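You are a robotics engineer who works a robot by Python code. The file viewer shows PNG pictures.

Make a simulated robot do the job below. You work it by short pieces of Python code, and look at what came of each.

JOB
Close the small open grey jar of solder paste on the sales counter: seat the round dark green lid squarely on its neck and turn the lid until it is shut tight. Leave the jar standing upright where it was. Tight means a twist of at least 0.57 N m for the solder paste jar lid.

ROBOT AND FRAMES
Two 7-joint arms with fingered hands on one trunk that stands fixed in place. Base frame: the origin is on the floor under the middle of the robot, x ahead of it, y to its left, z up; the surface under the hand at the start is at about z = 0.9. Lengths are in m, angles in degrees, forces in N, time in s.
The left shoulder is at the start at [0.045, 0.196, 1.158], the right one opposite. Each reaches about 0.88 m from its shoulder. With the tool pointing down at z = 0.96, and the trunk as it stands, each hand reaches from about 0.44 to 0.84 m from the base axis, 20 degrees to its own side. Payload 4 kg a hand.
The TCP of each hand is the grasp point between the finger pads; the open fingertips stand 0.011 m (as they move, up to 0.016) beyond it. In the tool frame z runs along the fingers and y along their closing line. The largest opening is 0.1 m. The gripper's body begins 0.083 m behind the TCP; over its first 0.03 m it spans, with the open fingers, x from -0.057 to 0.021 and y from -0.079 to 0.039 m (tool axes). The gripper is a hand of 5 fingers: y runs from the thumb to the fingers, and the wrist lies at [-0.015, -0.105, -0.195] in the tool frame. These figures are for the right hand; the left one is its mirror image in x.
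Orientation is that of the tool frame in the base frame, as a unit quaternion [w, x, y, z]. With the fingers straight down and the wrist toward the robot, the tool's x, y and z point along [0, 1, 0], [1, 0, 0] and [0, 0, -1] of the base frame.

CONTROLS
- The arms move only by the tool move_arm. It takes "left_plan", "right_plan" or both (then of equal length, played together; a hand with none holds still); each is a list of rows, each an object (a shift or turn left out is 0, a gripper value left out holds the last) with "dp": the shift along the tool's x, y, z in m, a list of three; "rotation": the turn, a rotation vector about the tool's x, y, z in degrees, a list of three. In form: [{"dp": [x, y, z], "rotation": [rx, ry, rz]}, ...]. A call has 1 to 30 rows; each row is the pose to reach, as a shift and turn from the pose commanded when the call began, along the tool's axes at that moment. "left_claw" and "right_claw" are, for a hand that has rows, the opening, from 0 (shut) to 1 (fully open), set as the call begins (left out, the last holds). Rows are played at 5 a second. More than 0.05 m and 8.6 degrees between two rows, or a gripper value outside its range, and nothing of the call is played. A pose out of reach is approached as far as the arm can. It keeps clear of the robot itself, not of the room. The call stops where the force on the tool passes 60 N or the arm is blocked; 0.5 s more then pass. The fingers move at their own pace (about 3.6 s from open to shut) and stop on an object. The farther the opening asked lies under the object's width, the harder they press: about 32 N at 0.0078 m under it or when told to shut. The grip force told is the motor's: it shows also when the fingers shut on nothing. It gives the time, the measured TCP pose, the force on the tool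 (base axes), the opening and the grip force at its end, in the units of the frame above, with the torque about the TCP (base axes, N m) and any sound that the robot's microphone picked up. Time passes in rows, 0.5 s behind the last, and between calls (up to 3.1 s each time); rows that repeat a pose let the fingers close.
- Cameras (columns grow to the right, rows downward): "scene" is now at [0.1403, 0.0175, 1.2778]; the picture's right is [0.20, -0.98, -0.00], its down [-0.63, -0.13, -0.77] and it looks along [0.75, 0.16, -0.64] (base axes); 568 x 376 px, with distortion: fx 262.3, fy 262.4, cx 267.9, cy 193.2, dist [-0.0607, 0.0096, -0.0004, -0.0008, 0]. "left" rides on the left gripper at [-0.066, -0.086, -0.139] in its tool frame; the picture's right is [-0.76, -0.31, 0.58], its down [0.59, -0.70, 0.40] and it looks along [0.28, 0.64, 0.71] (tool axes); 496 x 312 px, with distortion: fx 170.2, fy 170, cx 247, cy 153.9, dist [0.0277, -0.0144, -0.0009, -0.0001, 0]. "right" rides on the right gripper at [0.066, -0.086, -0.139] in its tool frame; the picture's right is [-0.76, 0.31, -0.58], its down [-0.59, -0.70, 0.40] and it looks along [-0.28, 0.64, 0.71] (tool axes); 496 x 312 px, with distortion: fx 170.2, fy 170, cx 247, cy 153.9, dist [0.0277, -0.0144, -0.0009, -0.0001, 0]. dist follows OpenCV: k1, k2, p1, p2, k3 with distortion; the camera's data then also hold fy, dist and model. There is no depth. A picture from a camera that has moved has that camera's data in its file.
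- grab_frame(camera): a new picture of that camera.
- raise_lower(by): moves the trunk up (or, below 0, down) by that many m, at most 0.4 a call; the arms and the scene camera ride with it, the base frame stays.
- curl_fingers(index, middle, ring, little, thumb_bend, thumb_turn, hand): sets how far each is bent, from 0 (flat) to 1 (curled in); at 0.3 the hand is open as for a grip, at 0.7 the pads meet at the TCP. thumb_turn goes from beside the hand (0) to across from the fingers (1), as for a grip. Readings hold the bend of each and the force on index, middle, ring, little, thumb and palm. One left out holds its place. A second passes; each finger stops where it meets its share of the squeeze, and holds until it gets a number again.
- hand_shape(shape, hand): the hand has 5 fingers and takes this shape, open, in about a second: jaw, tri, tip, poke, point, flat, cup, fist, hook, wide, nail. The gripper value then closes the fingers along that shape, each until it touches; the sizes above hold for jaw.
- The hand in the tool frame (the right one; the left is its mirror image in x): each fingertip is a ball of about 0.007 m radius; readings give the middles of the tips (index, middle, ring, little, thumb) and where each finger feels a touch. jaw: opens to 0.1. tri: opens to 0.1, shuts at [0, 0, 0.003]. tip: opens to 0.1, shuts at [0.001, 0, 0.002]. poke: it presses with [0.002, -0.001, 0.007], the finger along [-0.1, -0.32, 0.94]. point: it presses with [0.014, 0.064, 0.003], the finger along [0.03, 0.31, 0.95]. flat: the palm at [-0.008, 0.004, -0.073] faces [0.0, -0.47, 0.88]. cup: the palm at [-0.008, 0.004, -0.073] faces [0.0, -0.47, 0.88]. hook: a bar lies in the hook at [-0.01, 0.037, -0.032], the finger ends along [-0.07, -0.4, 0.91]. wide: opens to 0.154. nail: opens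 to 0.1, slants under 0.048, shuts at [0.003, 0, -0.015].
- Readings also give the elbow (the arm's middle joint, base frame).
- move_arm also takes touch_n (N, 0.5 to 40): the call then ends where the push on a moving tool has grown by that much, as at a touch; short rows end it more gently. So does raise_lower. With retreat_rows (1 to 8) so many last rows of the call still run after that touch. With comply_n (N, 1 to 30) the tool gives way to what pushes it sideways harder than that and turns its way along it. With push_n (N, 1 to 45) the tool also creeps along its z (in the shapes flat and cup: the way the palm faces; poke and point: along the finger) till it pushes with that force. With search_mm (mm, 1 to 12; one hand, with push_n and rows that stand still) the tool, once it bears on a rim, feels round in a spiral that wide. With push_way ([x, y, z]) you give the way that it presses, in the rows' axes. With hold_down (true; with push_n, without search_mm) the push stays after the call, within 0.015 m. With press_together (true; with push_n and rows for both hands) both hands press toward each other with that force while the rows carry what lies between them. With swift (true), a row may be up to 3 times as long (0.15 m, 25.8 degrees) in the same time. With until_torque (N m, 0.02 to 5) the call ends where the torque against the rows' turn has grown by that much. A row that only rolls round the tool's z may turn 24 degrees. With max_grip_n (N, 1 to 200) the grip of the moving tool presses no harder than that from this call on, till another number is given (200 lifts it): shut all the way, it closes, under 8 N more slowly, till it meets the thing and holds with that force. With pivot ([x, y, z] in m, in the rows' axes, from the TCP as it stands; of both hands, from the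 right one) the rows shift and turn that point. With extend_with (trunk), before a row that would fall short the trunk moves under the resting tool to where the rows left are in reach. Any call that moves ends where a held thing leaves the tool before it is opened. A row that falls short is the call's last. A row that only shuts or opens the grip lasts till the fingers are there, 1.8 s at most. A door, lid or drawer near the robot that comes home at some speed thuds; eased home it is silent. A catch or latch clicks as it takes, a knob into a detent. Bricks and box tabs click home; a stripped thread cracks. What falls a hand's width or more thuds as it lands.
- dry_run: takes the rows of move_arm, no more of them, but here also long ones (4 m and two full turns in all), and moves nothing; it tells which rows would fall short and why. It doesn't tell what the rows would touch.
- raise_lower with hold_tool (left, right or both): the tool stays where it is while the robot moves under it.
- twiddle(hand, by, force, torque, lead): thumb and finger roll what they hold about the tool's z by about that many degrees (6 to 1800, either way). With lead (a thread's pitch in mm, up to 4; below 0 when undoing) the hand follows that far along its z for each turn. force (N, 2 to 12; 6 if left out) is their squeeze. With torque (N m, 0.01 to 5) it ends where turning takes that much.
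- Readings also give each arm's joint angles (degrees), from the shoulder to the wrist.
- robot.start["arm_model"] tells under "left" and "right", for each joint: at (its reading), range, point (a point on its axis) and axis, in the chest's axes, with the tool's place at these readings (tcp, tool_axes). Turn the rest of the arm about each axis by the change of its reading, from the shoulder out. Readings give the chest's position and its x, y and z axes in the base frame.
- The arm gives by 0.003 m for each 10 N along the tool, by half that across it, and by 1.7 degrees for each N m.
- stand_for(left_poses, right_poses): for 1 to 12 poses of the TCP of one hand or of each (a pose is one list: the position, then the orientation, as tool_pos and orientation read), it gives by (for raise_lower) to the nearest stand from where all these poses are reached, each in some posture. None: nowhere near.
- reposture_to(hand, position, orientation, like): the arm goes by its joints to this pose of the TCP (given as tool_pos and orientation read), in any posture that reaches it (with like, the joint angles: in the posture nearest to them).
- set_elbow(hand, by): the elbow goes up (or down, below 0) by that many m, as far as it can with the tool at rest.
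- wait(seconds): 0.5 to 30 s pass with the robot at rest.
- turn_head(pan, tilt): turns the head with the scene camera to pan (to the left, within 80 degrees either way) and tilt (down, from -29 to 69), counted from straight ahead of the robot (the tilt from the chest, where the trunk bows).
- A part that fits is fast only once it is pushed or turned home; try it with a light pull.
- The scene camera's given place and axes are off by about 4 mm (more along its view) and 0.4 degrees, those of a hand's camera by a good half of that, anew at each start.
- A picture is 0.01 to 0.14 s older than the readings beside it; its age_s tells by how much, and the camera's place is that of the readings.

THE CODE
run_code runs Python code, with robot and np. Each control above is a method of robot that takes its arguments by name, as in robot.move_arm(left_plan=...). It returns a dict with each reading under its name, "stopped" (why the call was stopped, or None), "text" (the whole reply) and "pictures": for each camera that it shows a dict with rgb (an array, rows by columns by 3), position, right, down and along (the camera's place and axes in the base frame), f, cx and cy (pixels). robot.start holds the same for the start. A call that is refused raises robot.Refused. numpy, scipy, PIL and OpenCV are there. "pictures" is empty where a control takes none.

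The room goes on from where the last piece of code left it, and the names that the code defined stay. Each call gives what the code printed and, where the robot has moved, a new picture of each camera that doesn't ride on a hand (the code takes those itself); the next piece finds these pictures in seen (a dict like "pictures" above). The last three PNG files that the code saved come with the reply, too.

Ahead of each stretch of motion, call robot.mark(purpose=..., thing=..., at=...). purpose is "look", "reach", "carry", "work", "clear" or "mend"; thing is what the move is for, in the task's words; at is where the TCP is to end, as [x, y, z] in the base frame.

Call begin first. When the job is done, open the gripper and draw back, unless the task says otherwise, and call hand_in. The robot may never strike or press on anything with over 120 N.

Request:
begin()

```text
The code runs in /workdir/runs/start0.
time_s: 0.0
left_tool_pos: [0.5184, 0.2732, 1.1296]
left_orientation: [0.0, 0.706, 0.708, 0.0]
left_contact_force: [-0.8, -0.3, 0.6]
left_ft_torque: [0.01, 0.02, -0.02]
left_finger_gap: 0.0998
left_gripper_force: 0.0
left_shape: jaw
left_bend: [0.3, 0.3, 0.3, 0.3, 0.3, 0.98]
left_finger forces: [0.0, 0.0, 0.0, 0.0, 0.1, 0.0]
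left_fingertips: [[-0.006, 0.0556, 0.0], [0.0107, 0.057, 0.0043], [0.0274, 0.0579, -0.0003], [0.0434, 0.0535, -0.0206], [0.0, -0.0572, 0.0037]]
left_joint angles: [69.2, 45.7, -21.5, 113.2, 57.0, -115.1, 34.8]
left_elbow: [0.2804, 0.4339, 1.0792]
right_tool_pos: [0.5876, -0.2061, 1.1595]
right_orientation: [0.0, 0.707, 0.707, 0.0]
right_contact_force: [0.9, -0.5, -0.1]
right_ft_torque: [-0.01, 0.0, 0.0]
right_finger_gap: 0.0998
right_gripper_force: 0.0
right_shape: jaw
right_bend: [0.3, 0.3, 0.3, 0.3, 0.3, 0.98]
right_finger forces: [0.1, 0.1, 0.1, 0.0, 0.0, 0.0]
right_fingertips: [[0.0056, 0.0549, 0.0003], [-0.0112, 0.0568, 0.0043], [-0.0283, 0.0571, 0.0003], [-0.0428, 0.0534, -0.0205], [0.0001, -0.0572, 0.0034]]
right_joint angles: [88.8, 40.7, -46.3, 97.6, 59.8, -104.6, 40.6]
right_elbow: [0.3203, -0.403, 1.1465]
trunk travel left (down, up): [-0.356, 0.39]
chest position: [0.0257, 0.0002, 1.1592]
chest axes: [[0.9966, 0.0005, -0.0827], [-0.0006, 1.0, 0.0], [0.0827, 0.0001, 0.9966]]
head pan, tilt: [11.7, 39.9]
at 0 s; pictures: scene
```

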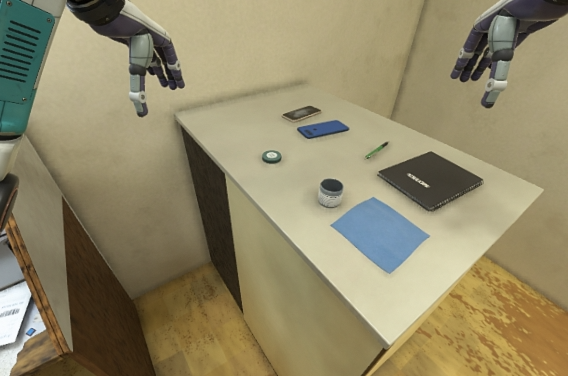

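```python
import cv2
from PIL import Image
print(robot.start.keys())
print(robot.start['arm_model'])
P={}
for c in ['scene','left','right']:
    r=robot.grab_frame(camera=c)
    p=r['pictures'][c]; P[c]=p
    print(c,{k:v for k,v in p.items() if k!='rgb'})
    Image.fromarray(p['rgb']).resize((p['rgb'].shape[1]*3,p['rgb'].shape[0]*3),Image.LANCZOS).save(f'{c}.png')
print(r['text'])
```

```text
dict_keys(['stopped', 'text', 'time_s', 'left_tool_pos', 'left_orientation', 'left_contact_force', 'left_ft_torque', 'left_finger_gap', 'left_gripper_force', 'left_shape', 'left_bend', 'left_finger forces', 'left_fingertips', 'left_joint angles', 'left_elbow', 'right_tool_pos', 'right_orientation', 'right_contact_force', 'right_ft_torque', 'right_finger_gap', 'right_gripper_force', 'right_shape', 'right_bend', 'right_finger forces', 'right_fingertips', 'right_joint angles', 'right_elbow', 'trunk travel left (down, up)', 'chest position', 'chest axes', 'head pan, tilt', 'pictures', 'arm_model'])
{'left': {'at': [69.16, 45.68, -21.48, 113.18, 57.01, -115.14, 34.83], 'range': [[-66.0, 170.0], [-23.0, 147.0], [-147.0, 147.0], [2.0, 144.0], [-164.0, 164.0], [-115.0, 115.0], [-172.0, 172.0]], 'point': [[0.0195, 0.1252, 0.0003], [0.0195, 0.1962, 0.0003], [0.0867, 0.2698, -0.0253], [0.2611, 0.4339, -0.0613], [0.3139, 0.3984, 0.0233], [0.3725, 0.2871, 0.1982], [0.4091, 0.2871, 0.1571]], 'axis': [[0.0, -1.0, 0.0], [0.3554, 0.0, 0.9347], [-0.6531, -0.7154, 0.2483], [0.4921, -0.6502, -0.5789], [-0.272, 0.5168, -0.8117], [-0.4257, -0.8211, -0.3802], [-0.6657, -0.0003, 0.7462]], 'slides': [False, False, False, False, False, False, False], 'tcp': [0.4934, 0.2722, 0.0126], 'tool_axes': [[-0.0006, 1.0, -0.0001], [0.9966, 0.0006, 0.0826], [0.0826, 0.0, -0.9966]]}, 'right': {'at': [88.79, 40.7, -46.25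, 97.62, 59.77, -104.64, 40.59], 'range': [[-66.0, 170.0], [-23.0, 147.0], [-147.0, 147.0], [2.0, 144.0], [-164.0, 164.0], [-115.0, 115.0], [-172.0, 172.0]], 'point': [[0.0195, -0.1252, 0.0003], [0.0195, -0.1962, 0.0003], [0.0975, -0.2634, -0.0013], [0.2943, -0.4034, 0.0156], [0.3577, -0.357, 0.0866], [0.4397, -0.2215, 0.2326], [0.4763, -0.2215, 0.1915]], 'axis': [[0.0, -1.0, 0.0], [-0.0207, 0.0, -0.9998], [0.7579, -0.6521, -0.0157], [-0.4359, -0.5242, 0.7315], [0.3805, 0.6292, 0.6777], [0.4852, -0.7597, 0.4329], [0.6656, -0.0003, -0.7463]], 'slides': [False, False, False, False, False, False, False], 'tcp': [0.5606, -0.2065, 0.047], 'tool_axes': [[0.0006, 1.0, 0.0002], [0.9966, -0.0006, 0.0824], [0.0824, 0.0001, -0.9966]]}}
scene {'position': array([0.1403, 0.0175, 1.2778]), 'right': array([ 2.029e-01, -9.792e-01, -1.000e-04]), 'down': array([-0.6279, -0.13  , -0.7674]), 'along': array([ 0.7514,  0.1557, -0.6412]), 'f': 262.3, 'cx': 267.9, 'cy': 193.2, 'fy': 262.4, 'dist': array([-0.0607,  0.0096, -0.0004, -0.0008,  0.    ]), 'model': 'radial', 'age_s': 0.077}
left {'position': array([0.433 , 0.2063, 1.2697]), 'right': array([-0.3064, -0.7568, -0.5773]), 'down': array([-0.7038,  0.5886, -0.3979]), 'along': array([ 0.6409,  0.2844, -0.713 ]), 'f': 170.2, 'cx': 247.0, 'cy': 153.9, 'fy': 170.0, 'dist': array([ 0.0277, -0.0144, -0.0009, -0.0001,  0.    ]), 'model': 'radial', 'age_s': 0.09}
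right {'position': array([ 0.5026, -0.1399,  1.2975]), 'right': array([ 0.3054, -0.7571,  0.5774]), 'down': array([-0.7047, -0.5876, -0.3978]), 'along': array([ 0.6405, -0.2854, -0.713 ]), 'f': 170.2, 'cx': 247.0, 'cy': 153.9, 'fy': 170.0, 'dist': array([ 0.0277, -0.0144, -0.0009, -0.0001,  0.    ]), 'model': 'radial', 'age_s': 0.088}
taken
at 0 s; pictures: scene.png, left.png, right.png
```

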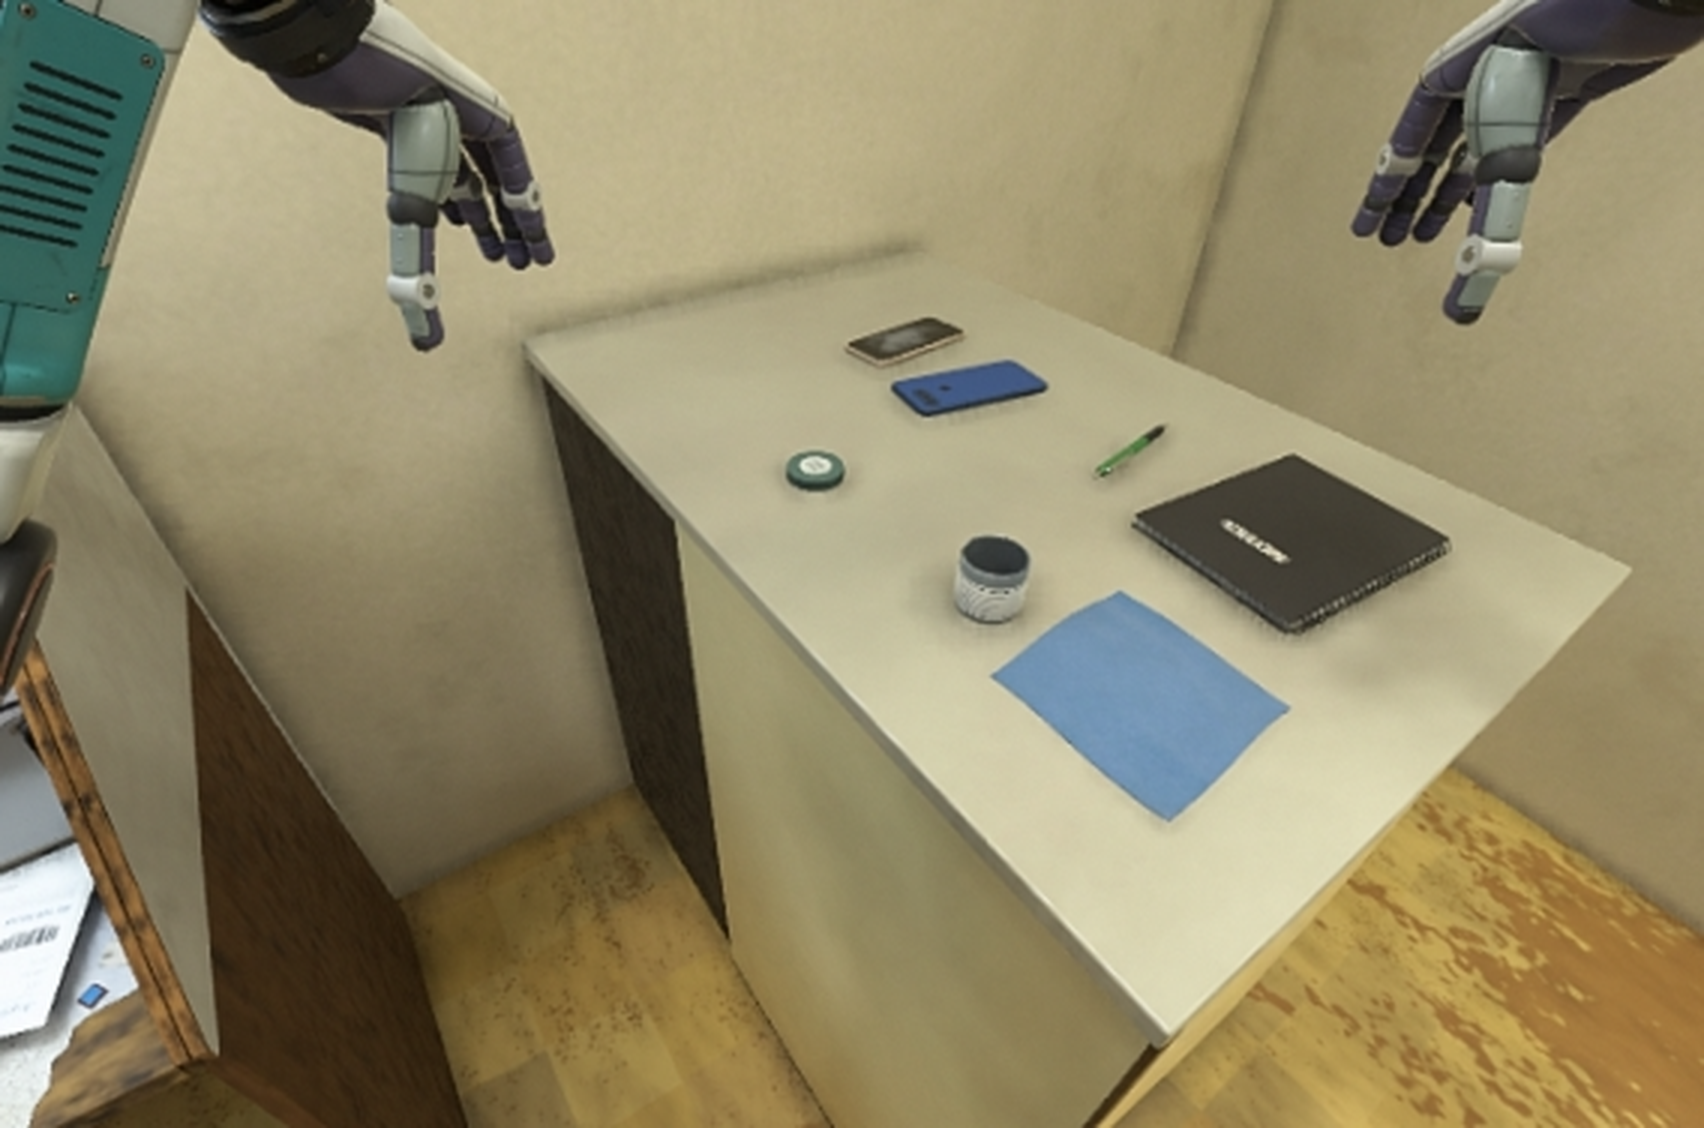

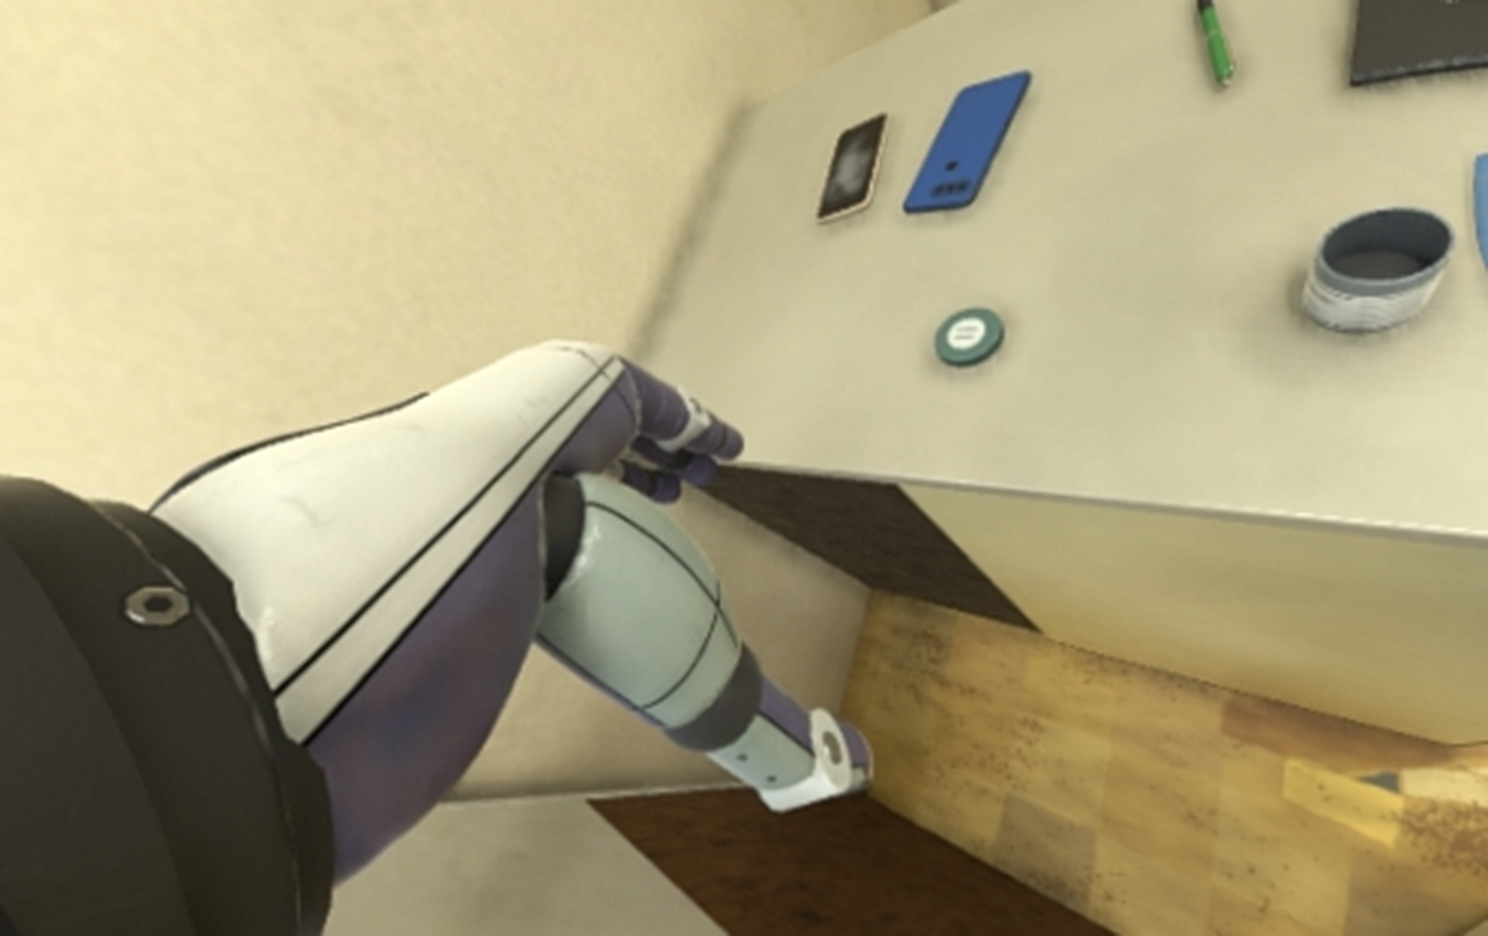

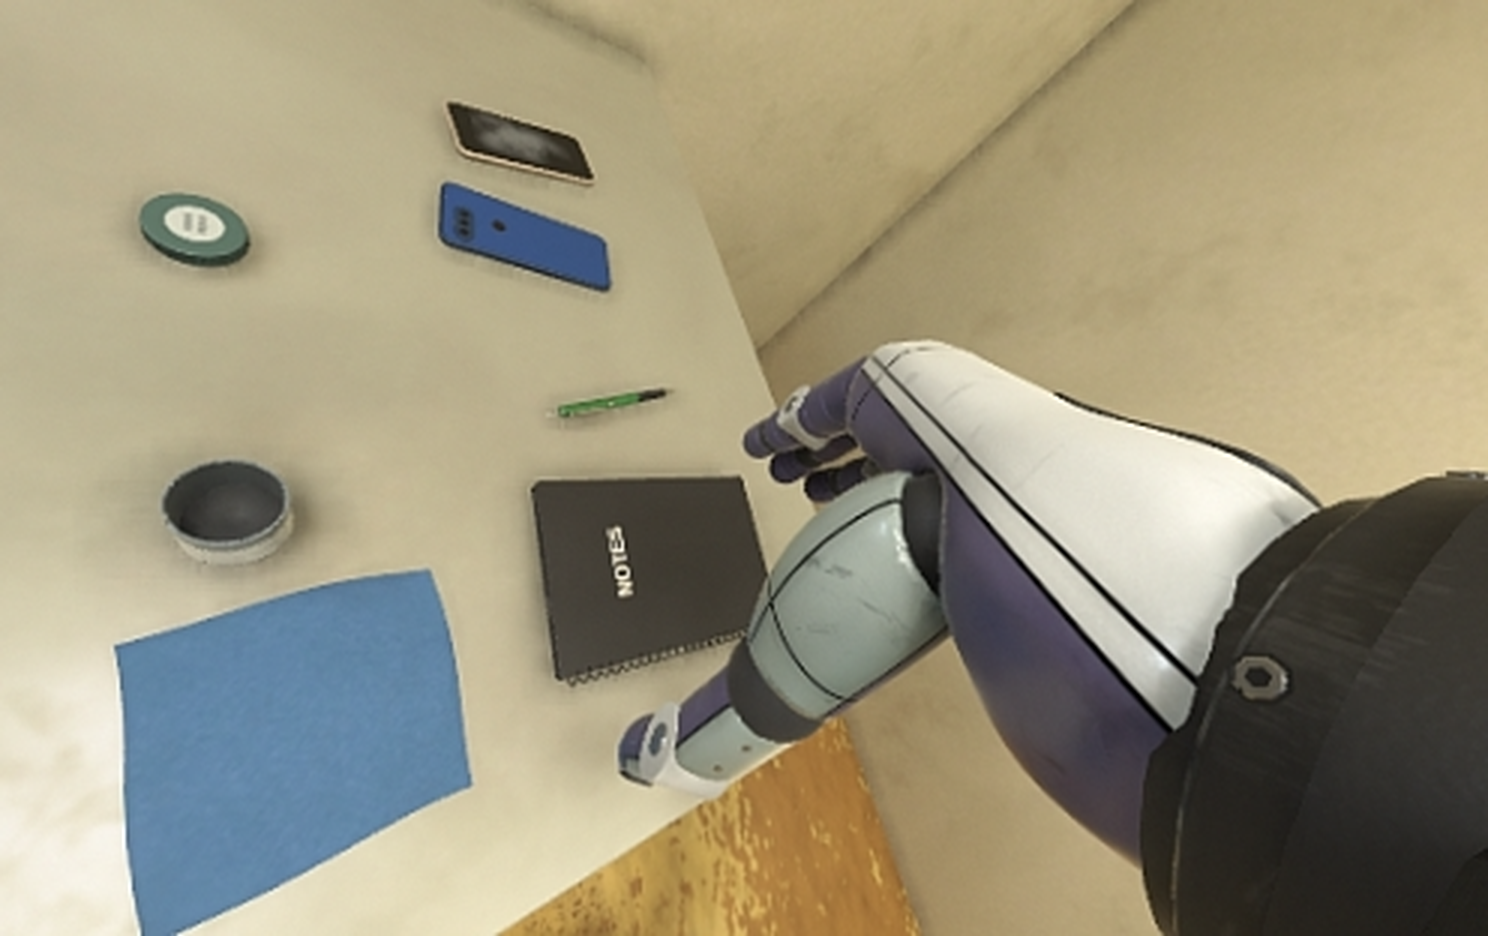

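```python
def grab(c,n=4):
    ps=[robot.grab_frame(camera=c)['pictures'][c] for _ in range(n)]
    p=dict(ps[-1]); p['rgb']=np.mean([q['rgb'].astype(float) for q in ps],0).round().astype(np.uint8)
    return p
def Kof(p): return np.array([[p['f'],0,p['cx']],[0,p['fy'],p['cy']],[0,0,1.]])
def Rof(p):
    R=np.array([p['right'],p['down'],p['along']]); u,s,vt=np.linalg.svd(R); return u@vt
def ray(p,uv):
    x=cv2.undistortPoints(np.array([[uv]],float),Kof(p),np.array(p['dist'],float))[0,0]
    d=Rof(p).T@np.array([x[0],x[1],1]); return d/np.linalg.norm(d)
def proj(p,X):
    X=np.atleast_2d(np.array(X,float)); Xc=(X-p['position'])@Rof(p).T
    uv,_=cv2.projectPoints(Xc,np.zeros(3),np.zeros(3),Kof(p),np.array(p['dist'],float)); return uv[:,0]
def onz(p,uv,z):
    d=ray(p,uv); return p['position']+d*(z-p['position'][2])/d[2]
def tri(obs):
    A=np.zeros((3,3));b=np.zeros(3)
    for p,uv in obs:
        d=ray(p,uv);M=np.eye(3)-np.outer(d,d);A+=M;b+=M@p['position']
    X=np.linalg.solve(A,b)
    return X,[np.round(proj(p,X)[0]-uv,2) for p,uv in obs]
def crop(p,c,h=32,s=10,curves=()):
    x0,y0=int(c[0]-h),int(c[1]-h)
    im=Image.fromarray(p['rgb']).crop((x0,y0,x0+2*h,y0+2*h)).resize((2*h*s,2*h*s),Image.BICUBIC)
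    a=np.array(im)
    for k in range((x0//10+1)*10,x0+2*h,10):
        x=int((k-x0+.5)*s); cv2.line(a,(x,0),(x,8),(255,0,0),1); cv2.putText(a,str(k),(x-12,20),0,.4,(255,0,0),1)
    for k in range((y0//10+1)*10,y0+2*h,10):
        y=int((k-y0+.5)*s); cv2.line(a,(0,y),(8,y),(255,0,0),1); cv2.putText(a,str(k),(10,y+4),0,.4,(255,0,0),1)
    for X,col in curves:
        for u in proj(p,X):
            cv2.circle(a,(int(round((u[0]-x0+.5)*s)),int(round((u[1]-y0+.5)*s))),1,col,-1)
    return a
def circ(c,r,z,n=60):
    t=np.linspace(0,2*np.pi,n,endpoint=False); return np.c_[c[0]+r*np.cos(t),c[1]+r*np.sin(t),np.full(n,z)]
P={c:grab(c) for c in ['scene','left','right']}
P0=P
jc={'scene':(331,193),'left':(459,90),'right':(76,170)}
lc={'scene':(271,157),'left':(323,112),'right':(65,76)}
Image.fromarray(np.hstack([crop(P[c],jc[c]) for c in P])).save('a.png')
Image.fromarray(np.hstack([crop(P[c],lc[c],24,13) for c in P])).save('b.png')
print(tri([(P['scene'],(271.5,154.8)),(P['left'],(322,110.3)),(P['right'],(64.5,74))]))
print(tri([(P['scene'],(331.5,184.7)),(P['left'],(462,81.5)),(P['right'],(75,166.5))]))
print(tri([(P['scene'],(330.2,225.3)),(P['right'],(38,215))]))
print(tri([(P['scene'],(373,196.7)),(P['right'],(143,189.5))]))
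print(tri([(P['scene'],(430,235.7)),(P['right'],(157,261.5))]))
```

```text
(array([0.71709375, 0.12580467, 0.91537183]), [array([0.61, 0.73]), array([-0.78, -0.62]), array([-1.31, -0.29])])
(array([ 0.57593165, -0.02572986,  0.94878678]), [array([0.64, 0.91]), array([-1.82, -1.38]), array([-2.06,  0.31])])
(array([ 0.50686399, -0.03112876,  0.90404755]), [array([0.44, 0.29]), array([-0.43, -0.56])])
(array([ 0.60825889, -0.12138519,  0.90765498]), [array([0.53, 0.27]), array([-0.36, -0.52])])
(array([ 0.51506941, -0.2188751 ,  0.90609333]), [array([0.49, 0.14]), array([-0.28, -0.38])])
at 0 s; pictures: a.png, b.png
```

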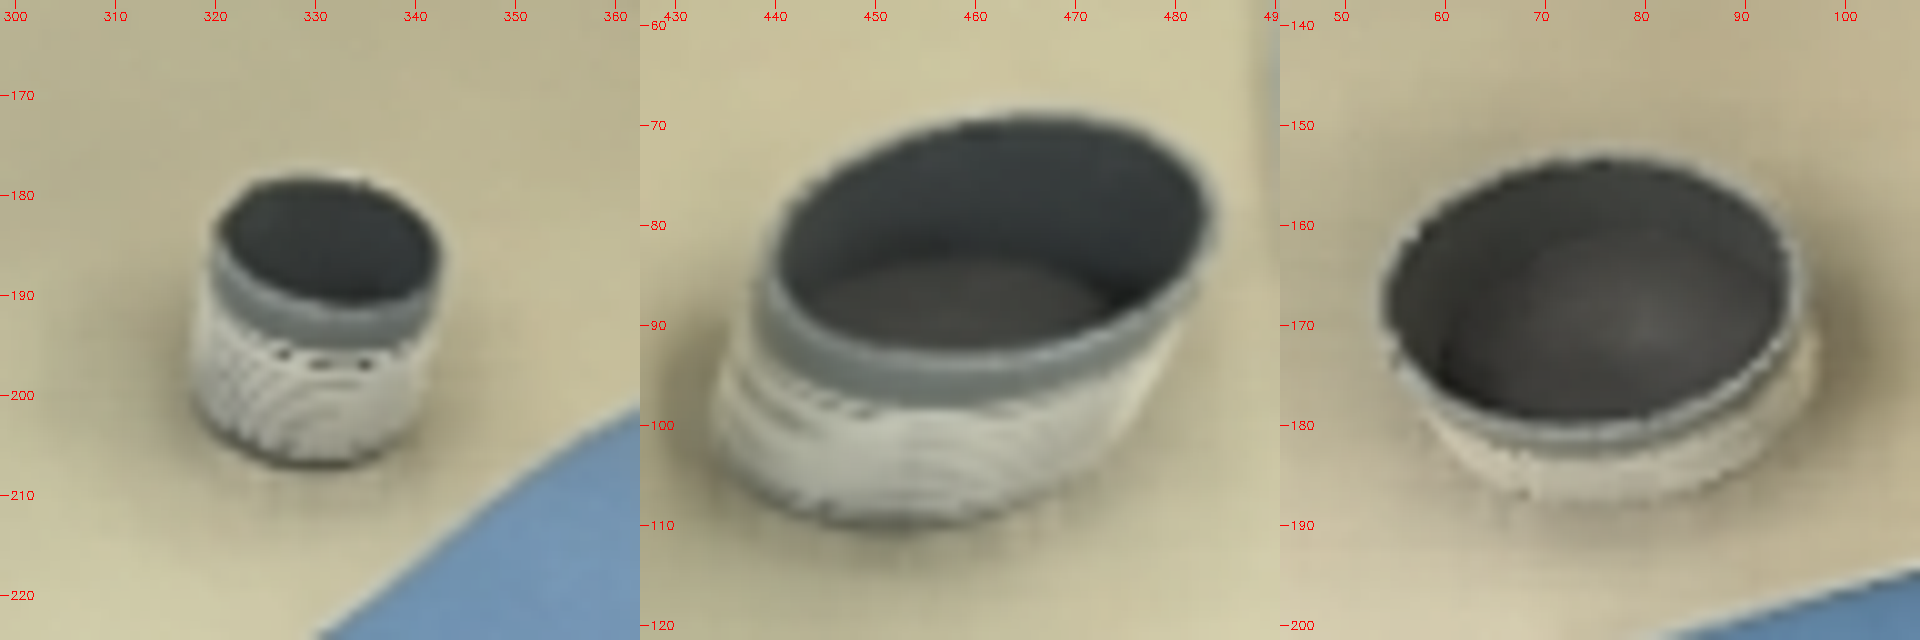

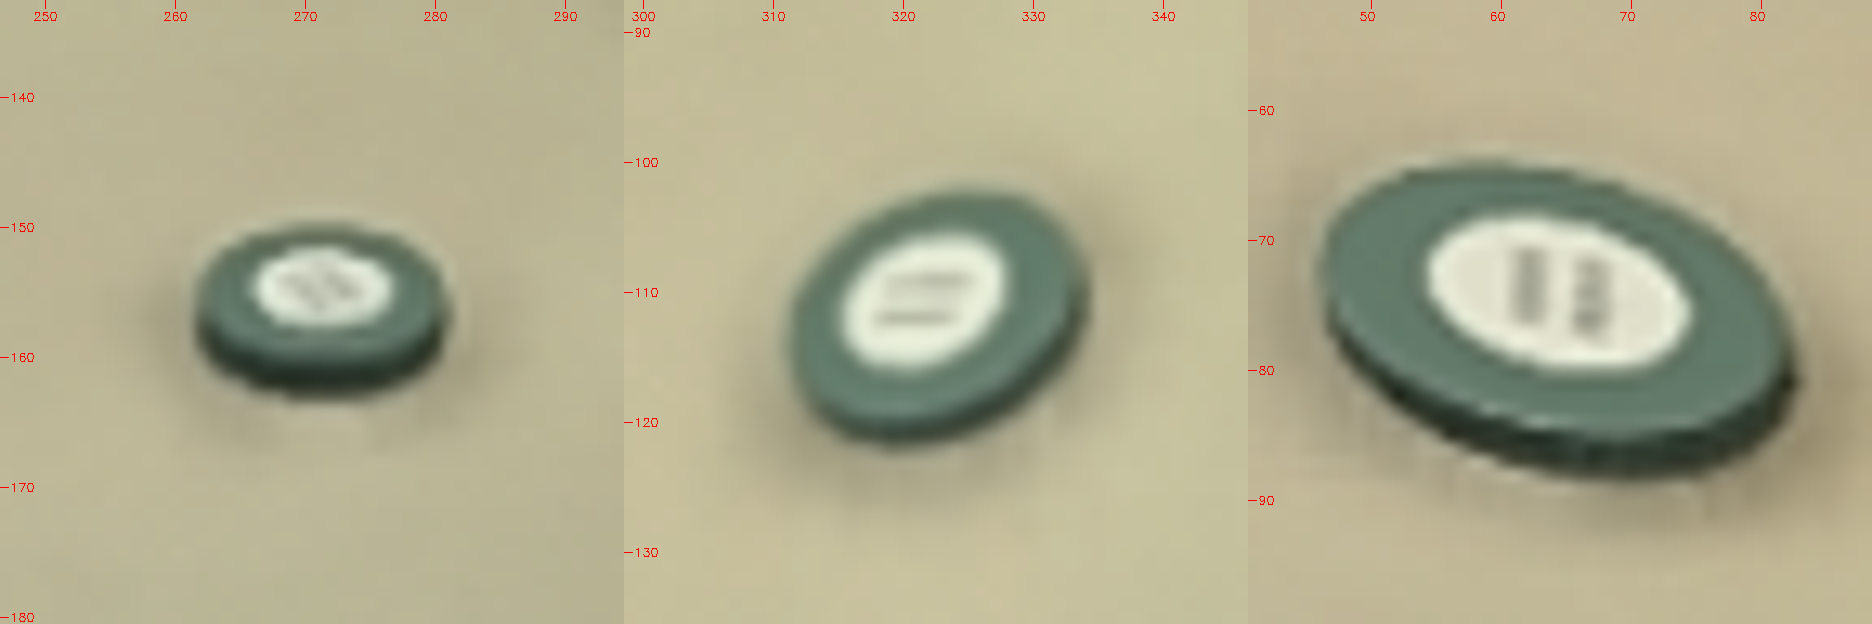

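```python
from scipy.optimize import least_squares
from scipy.spatial.transform import Rotation as Rot
from scipy import ndimage
def contour(p,c,h,fn,thr,s=8):
    x0,y0=int(c[0]-h),int(c[1]-h)
    im=np.array(Image.fromarray(p['rgb']).crop((x0,y0,x0+2*h,y0+2*h)).resize((2*h*s,2*h*s),Image.BICUBIC)).astype(float)
    m=(fn(im)>thr).astype(np.uint8)
    cs,_=cv2.findContours(m,cv2.RETR_LIST,cv2.CHAIN_APPROX_NONE)
    ctr=((c[0]-x0+.5)*s,(c[1]-y0+.5)*s)
    cs=[k for k in cs if cv2.pointPolygonTest(k,ctr,False)>0 and cv2.contourArea(k)>20*s*s]
    k=min(cs,key=cv2.contourArea)[:,0].astype(float)
    k=(k+.5)/s-.5+[x0,y0]
    return k[np.linspace(0,len(k)-1,40).astype(int)]
jm={'scene':(331.5,184.7),'left':(462,81.5),'right':(75,166.5)}
lm={'scene':(271.5,154.8),'left':(322,110.3),'right':(64.5,74)}
CJ={c:contour(P[c],jm[c],30,lambda a:-a.mean(2),-100) for c in P}
CL={c:contour(P[c],lm[c],20,lambda a:a[...,0],165) for c in P}
def fitc(p,k,z):
    X=np.array([onz(p,u,z) for u in k])[:,:2]
    A=np.c_[2*X,np.ones(len(X))]; s=np.linalg.lstsq(A,(X**2).sum(1),rcond=None)[0]
    r=np.sqrt(s[2]+s[0]**2+s[1]**2); return s[:2],r,np.std(np.linalg.norm(X-s[:2],axis=1))
for z in (0.94,0.945,0.95):
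    for c in P: print('jar',z,c,np.round(np.hstack(fitc(P[c],CJ[c],z)),4))
for z in (0.91,0.915):
    for c in P: print('lid',z,c,np.round(np.hstack(fitc(P[c],CL[c],z)),4))
ims=[];ims2=[]
for c in P:
    j=fitc(P[c],CJ[c],0.948)[0]; l=fitc(P[c],CL[c],0.914)[0]
    ims.append(crop(P[c],jc[c],curves=[(circ(j,.0248,.948),(255,0,0)),(circ(j,.0248,.938),(0,255,0)),(circ(j,.026,.902),(0,0,255))]))
    ims2.append(crop(P[c],lc[c],24,13,curves=[(circ(l,.0255,.914),(255,0,0)),(circ(l,.0255,.903),(0,0,255))]))
Image.fromarray(np.hstack(ims)).save('a.png');Image.fromarray(np.hstack(ims2)).save('b.png')
```

```text
jar 0.94 scene [ 5.902e-01 -2.580e-02  2.200e-02  5.000e-04]
jar 0.94 left [ 5.778e-01 -3.140e-02  2.200e-02  4.000e-04]
jar 0.94 right [ 5.798e-01 -2.460e-02  2.230e-02  3.000e-04]
jar 0.945 scene [ 5.835e-01 -2.510e-02  2.170e-02  5.000e-04]
jar 0.945 left [ 5.756e-01 -2.780e-02  2.170e-02  4.000e-04]
jar 0.945 right [ 5.787e-01 -2.620e-02  2.200e-02  3.000e-04]
jar 0.95 scene [ 5.769e-01 -2.450e-02  2.140e-02  5.000e-04]
jar 0.95 left [ 5.734e-01 -2.410e-02  2.130e-02  4.000e-04]
jar 0.95 right [ 5.777e-01 -2.780e-02  2.160e-02  3.000e-04]
lid 0.91 scene [7.298e-01 1.305e-01 1.390e-02 5.000e-04]
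lid 0.91 left [7.185e-01 1.257e-01 1.410e-02 2.000e-04]
lid 0.91 right [7.211e-01 1.280e-01 1.390e-02 2.000e-04]
lid 0.915 scene [7.218e-01 1.289e-01 1.370e-02 5.000e-04]
lid 0.915 left [7.146e-01 1.269e-01 1.390e-02 2.000e-04]
lid 0.915 right [7.183e-01 1.245e-01 1.370e-02 2.000e-04]
at 0 s; pictures: a.png, b.png
```

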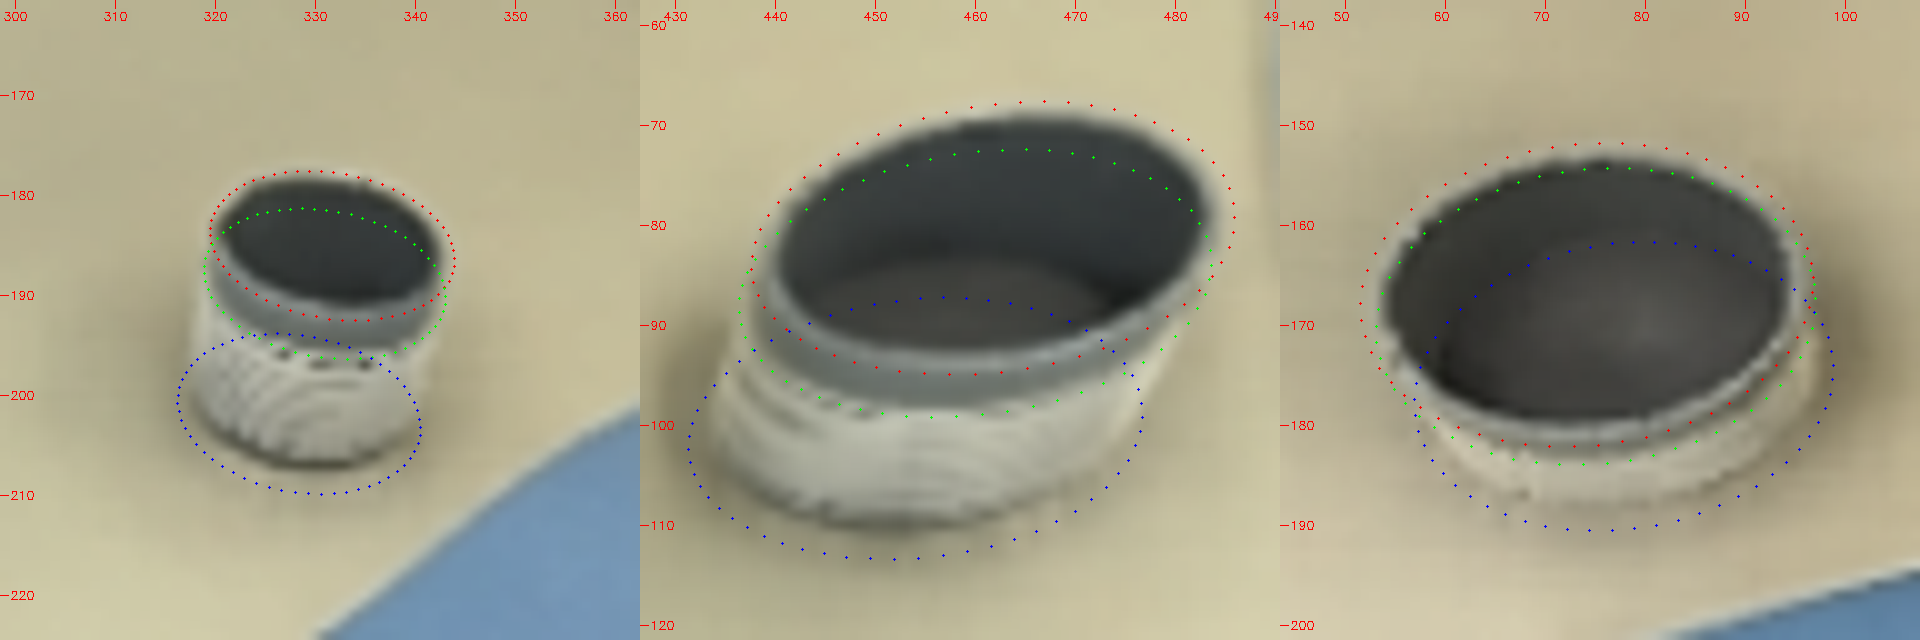

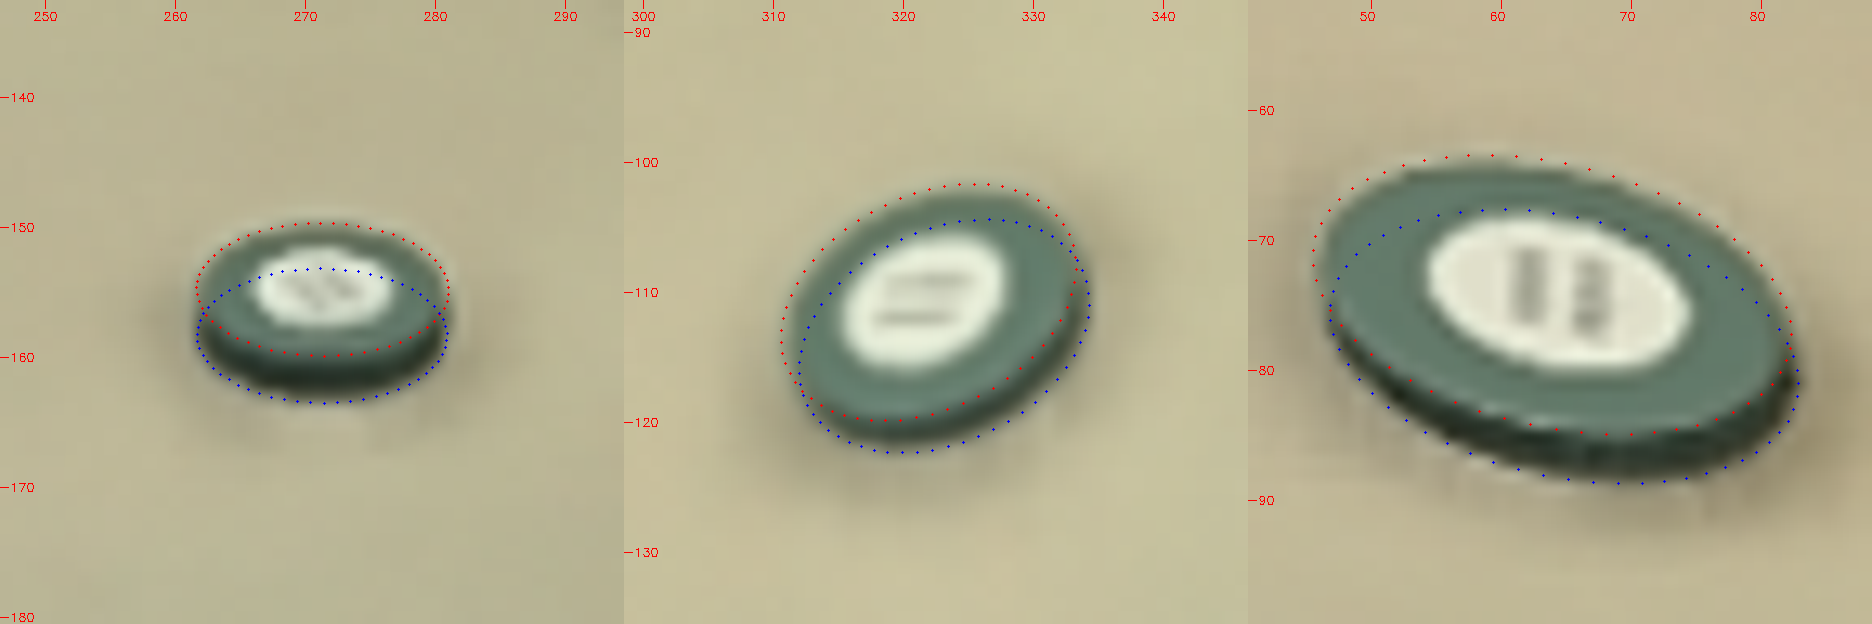

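```python
S=robot.start
def Rq(q): return Rot.from_quat([q[1],q[2],q[3],q[0]]).as_matrix()
def qR(R): q=Rot.from_matrix(R).as_quat(); return [q[3],q[0],q[1],q[2]]
def pose(r,h): return np.array(r[h+'_tool_pos']),Rq(r[h+'_orientation'])
def toW(r,h,X):
    p,R=pose(r,h); return p+np.atleast_2d(X)@R.T
def gridpts(x):
    return np.array([[x,y,z] for y in np.arange(-.08,.081,.02) for z in np.arange(-.14,.001,.002)]+[[x,y,z] for y in np.arange(-.08,.081,.002) for z in np.arange(-.14,.001,.02)])
a=crop(P['scene'],(125,60),70,7,curves=[(toW(S,'left',S['left_fingertips']),(255,255,0))])
b=crop(P['scene'],(500,60),70,7,curves=[(toW(S,'right',S['right_fingertips']),(255,255,0))])
Image.fromarray(np.hstack([a,b])).save('a.png')
g=gridpts(0.008); g=g[g[:,2]>-0.11]
a=crop(P['right'],(300,190),110,5,curves=[(toW(S,'right',S['right_fingertips']),(255,255,0)),(toW(S,'right',g),(0,255,0))])
Image.fromarray(a).save('b.png')
```

```text
at 0 s; pictures: a.png, b.png
```

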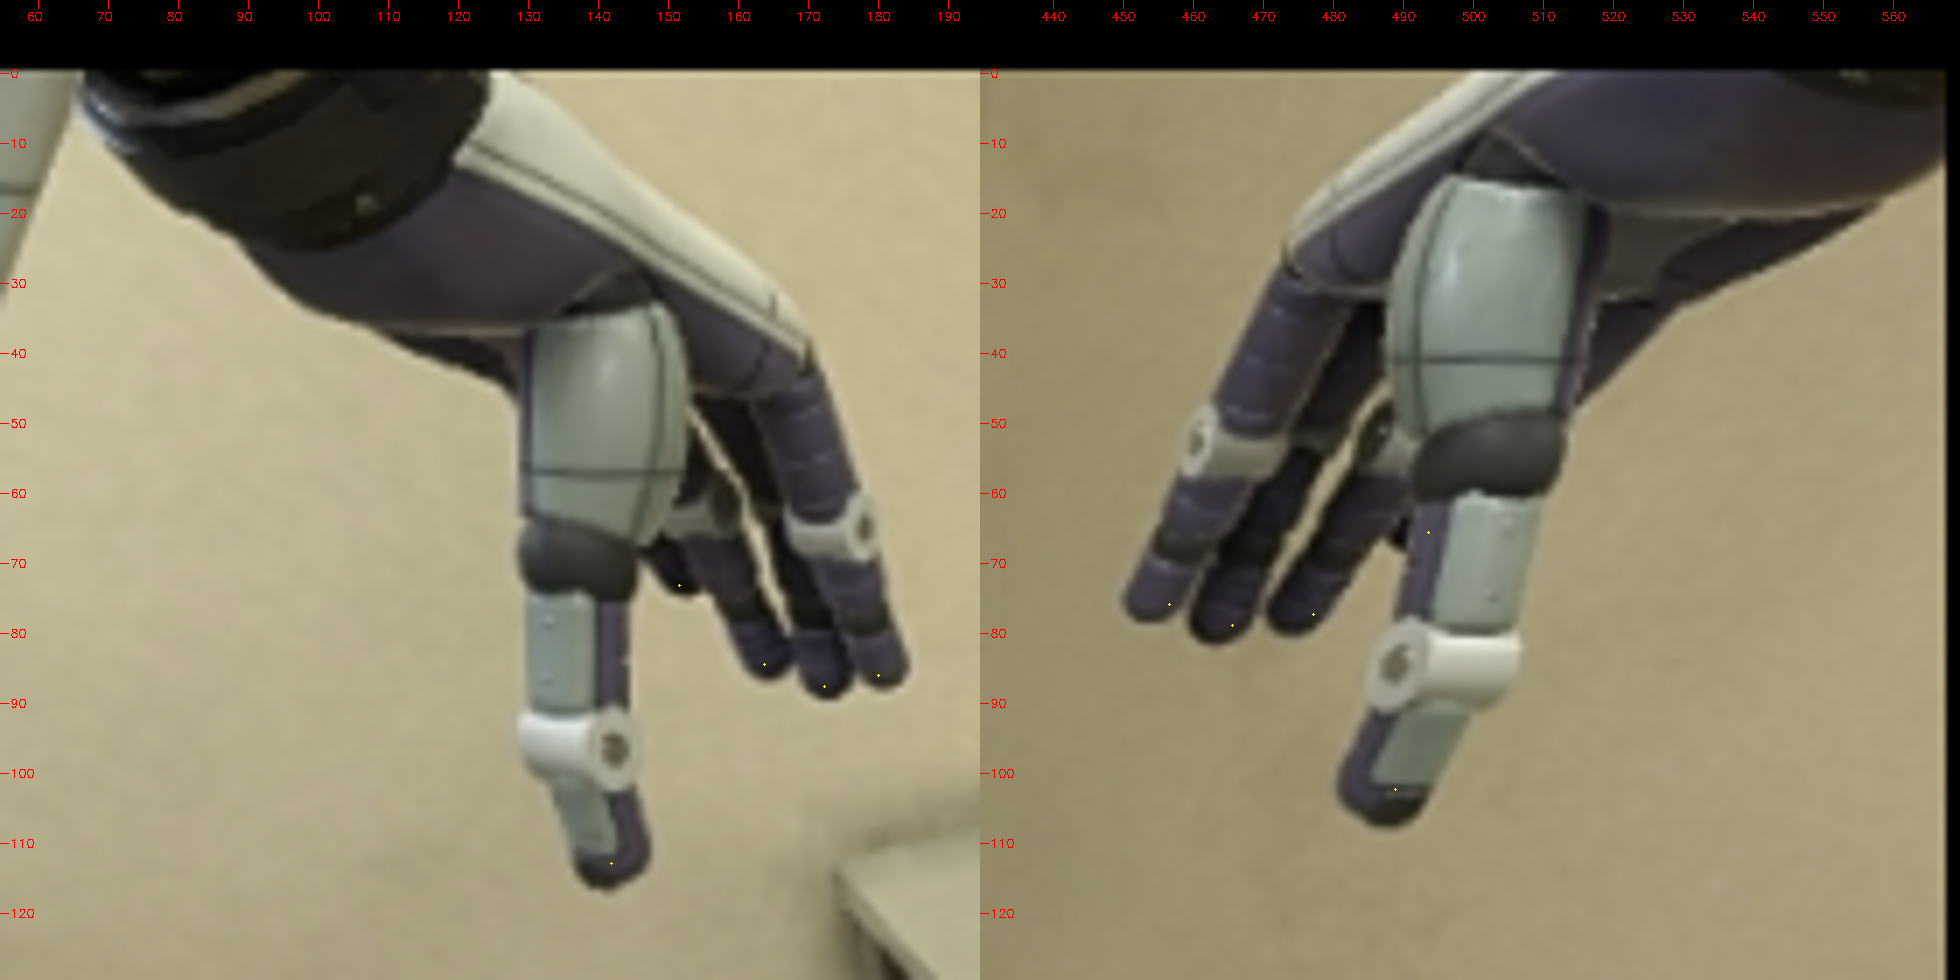

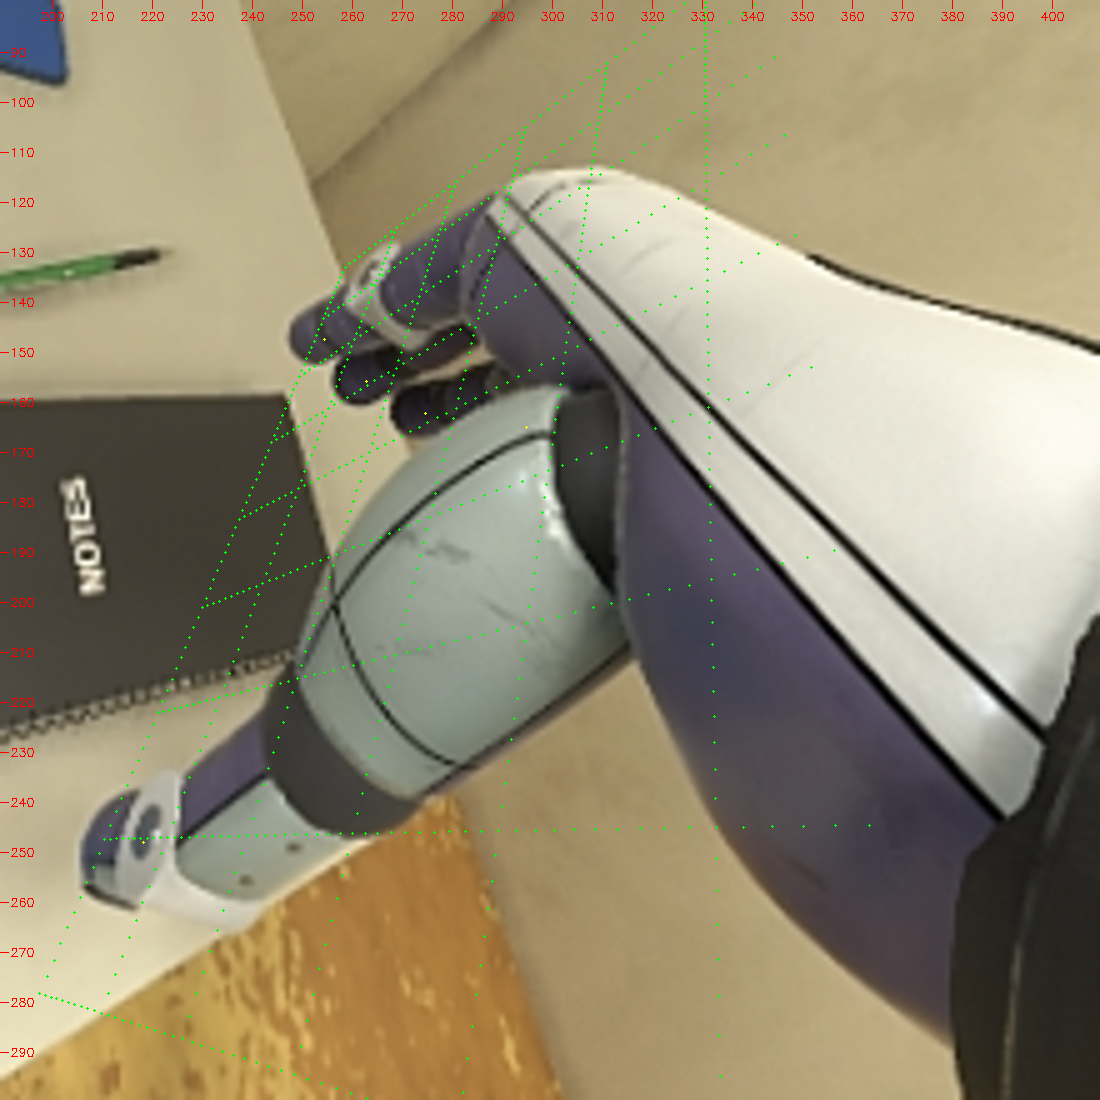

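```python
def camInTool(p,r,h,mirror=False):
    t,R=pose(r,h); return t,R,p,mirror
def triTool(obs):
    A=np.zeros((3,3));b=np.zeros(3);L=[]
    for (t,R,p,m),uv in obs:
        d=R.T@ray(p,uv); o=R.T@(p['position']-t)
        if m: d=d*[-1,1,1];o=o*[-1,1,1]
        M=np.eye(3)-np.outer(d,d);A+=M;b+=M@o;L.append((M,o))
    X=np.linalg.solve(A,b); return X.round(4),[round(np.linalg.norm(M@(X-o)),4) for M,o in L]
V=[camInTool(P['scene'],S,'left',True),camInTool(P['scene'],S,'right'),camInTool(P['right'],S,'right')]
F={'idx tip':[(180.5,84.3),(454,74.5),(252.5,147)],'idx PIP side':[(178,65),(460.4,52.3),(264,134)],'idx PIP ctr':[(173,66),(466,54),(271,139)],
'idx DIP':[(178.5,78.5),(458,67.5),(257,146)],'idx MCP corner':[(169.5,42),(473.7,26.5),(287,121)],
'th tip':[(142,111),(487.5,101),(217,249)],'th IP side':[(142.3,96.3),(488.8,84.4),(219,245.5)],'th cross':[(148.8,56.6),(491.6,40.8),(256.5,201)],'th MCP':[(137,68),(502.5,54),(262,228)],'th base':[(141,36),(506,17),(305,183)]}
for k,v in F.items(): print(k,triTool(list(zip(V,v))))
for h in ('left','right'):
    m=S['arm_model'][h]; A=np.array(m['tool_axes']); 
    print(h,[(A@(np.array(q)-m['tcp'])).round(3) for q in m['point'][3:]],[(A@np.array(q)).round(2) for q in m['axis'][4:]])
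for n,uv in dict(near=(389,345),farleft=(175,114),right=(543,189.5),back=(306,85),cloth1=(330.2,225.3),cloth2=(373,196.7),cloth3=(430,235.7),cloth4=(390,273.5),nb1=(377,174),nb2=(431,210),nb3=(483,183),nb4=(431,152),pen1=(364,159),pen2=(389,141),ph1=(307,138),ph2=(297,129),ph3=(349,129)).items():
    print(n,onz(P['scene'],uv,0.905).round(3))
```

```text
idx tip (array([ 0.0105,  0.0508, -0.0032]), [np.float64(0.0012), np.float64(0.0018), np.float64(0.0014)])
idx PIP side (array([ 0.0195,  0.0387, -0.0387]), [np.float64(0.001), np.float64(0.0014), np.float64(0.0012)])
idx PIP ctr (array([ 0.0088,  0.0422, -0.0363]), [np.float64(0.0009), np.float64(0.0014), np.float64(0.0007)])
idx DIP (array([ 0.0116,  0.0445, -0.0153]), [np.float64(0.0011), np.float64(0.0014), np.float64(0.002)])
idx MCP corner (array([ 0.0232,  0.0206, -0.0759]), [np.float64(0.001), np.float64(0.0011), np.float64(0.0005)])
th tip (array([ 0.0024, -0.0586,  0.0009]), [np.float64(0.0006), np.float64(0.001), np.float64(0.0006)])
th IP side (array([ 0.0119, -0.0605, -0.0213]), [np.float64(0.0013), np.float64(0.0014), np.float64(0.0002)])
th cross (array([ 0.0244, -0.0439, -0.0688]), [np.float64(0.0019), np.float64(0.0016), np.float64(0.0012)])
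th MCP (array([ 0.0071, -0.0492, -0.0558]), [np.float64(0.0011), np.float64(0.0014), np.float64(0.0006)])
th base (array([ 0.0168, -0.0369, -0.0931]), [np.float64(0.0007), np.float64(0.0006), np.float64(0.0002)])
left [array([ 0.162, -0.238,  0.054]), array([ 0.126, -0.178, -0.025]), array([ 0.015, -0.105, -0.195]), array([ 0.015, -0.072, -0.151])] [array([ 0.52, -0.34,  0.79]), array([-0.82, -0.46,  0.34]), array([ 0. , -0.6, -0.8])]
right [array([-0.197, -0.268,  0.009]), array([-0.151, -0.199, -0.056]), array([-0.015, -0.105, -0.195]), array([-0.015, -0.072, -0.151])] [array([ 0.63,  0.43, -0.64]), array([-0.76,  0.52, -0.39]), array([-0. ,  0.6,  0.8])]
near [ 0.3   -0.115  0.905]
farleft [0.938 0.518 0.905]
right [ 0.725 -0.538  0.905]
back [1.351 0.094 0.905]
cloth1 [ 0.507 -0.03   0.905]
cloth2 [ 0.612 -0.121  0.905]
cloth3 [ 0.516 -0.219  0.905]
cloth4 [ 0.416 -0.131  0.905]
nb1 [ 0.704 -0.14   0.905]
nb2 [ 0.593 -0.24   0.905]
nb3 [ 0.721 -0.396  0.905]
nb4 [ 0.847 -0.305  0.905]
pen1 [ 0.768 -0.113  0.905]
pen2 [ 0.887 -0.195  0.905]
ph1 [0.852 0.046 0.905]
ph2 [0.905 0.082 0.905]
ph3 [ 0.941 -0.08   0.905]
at 0 s; pictures: none, as the robot has not moved
```

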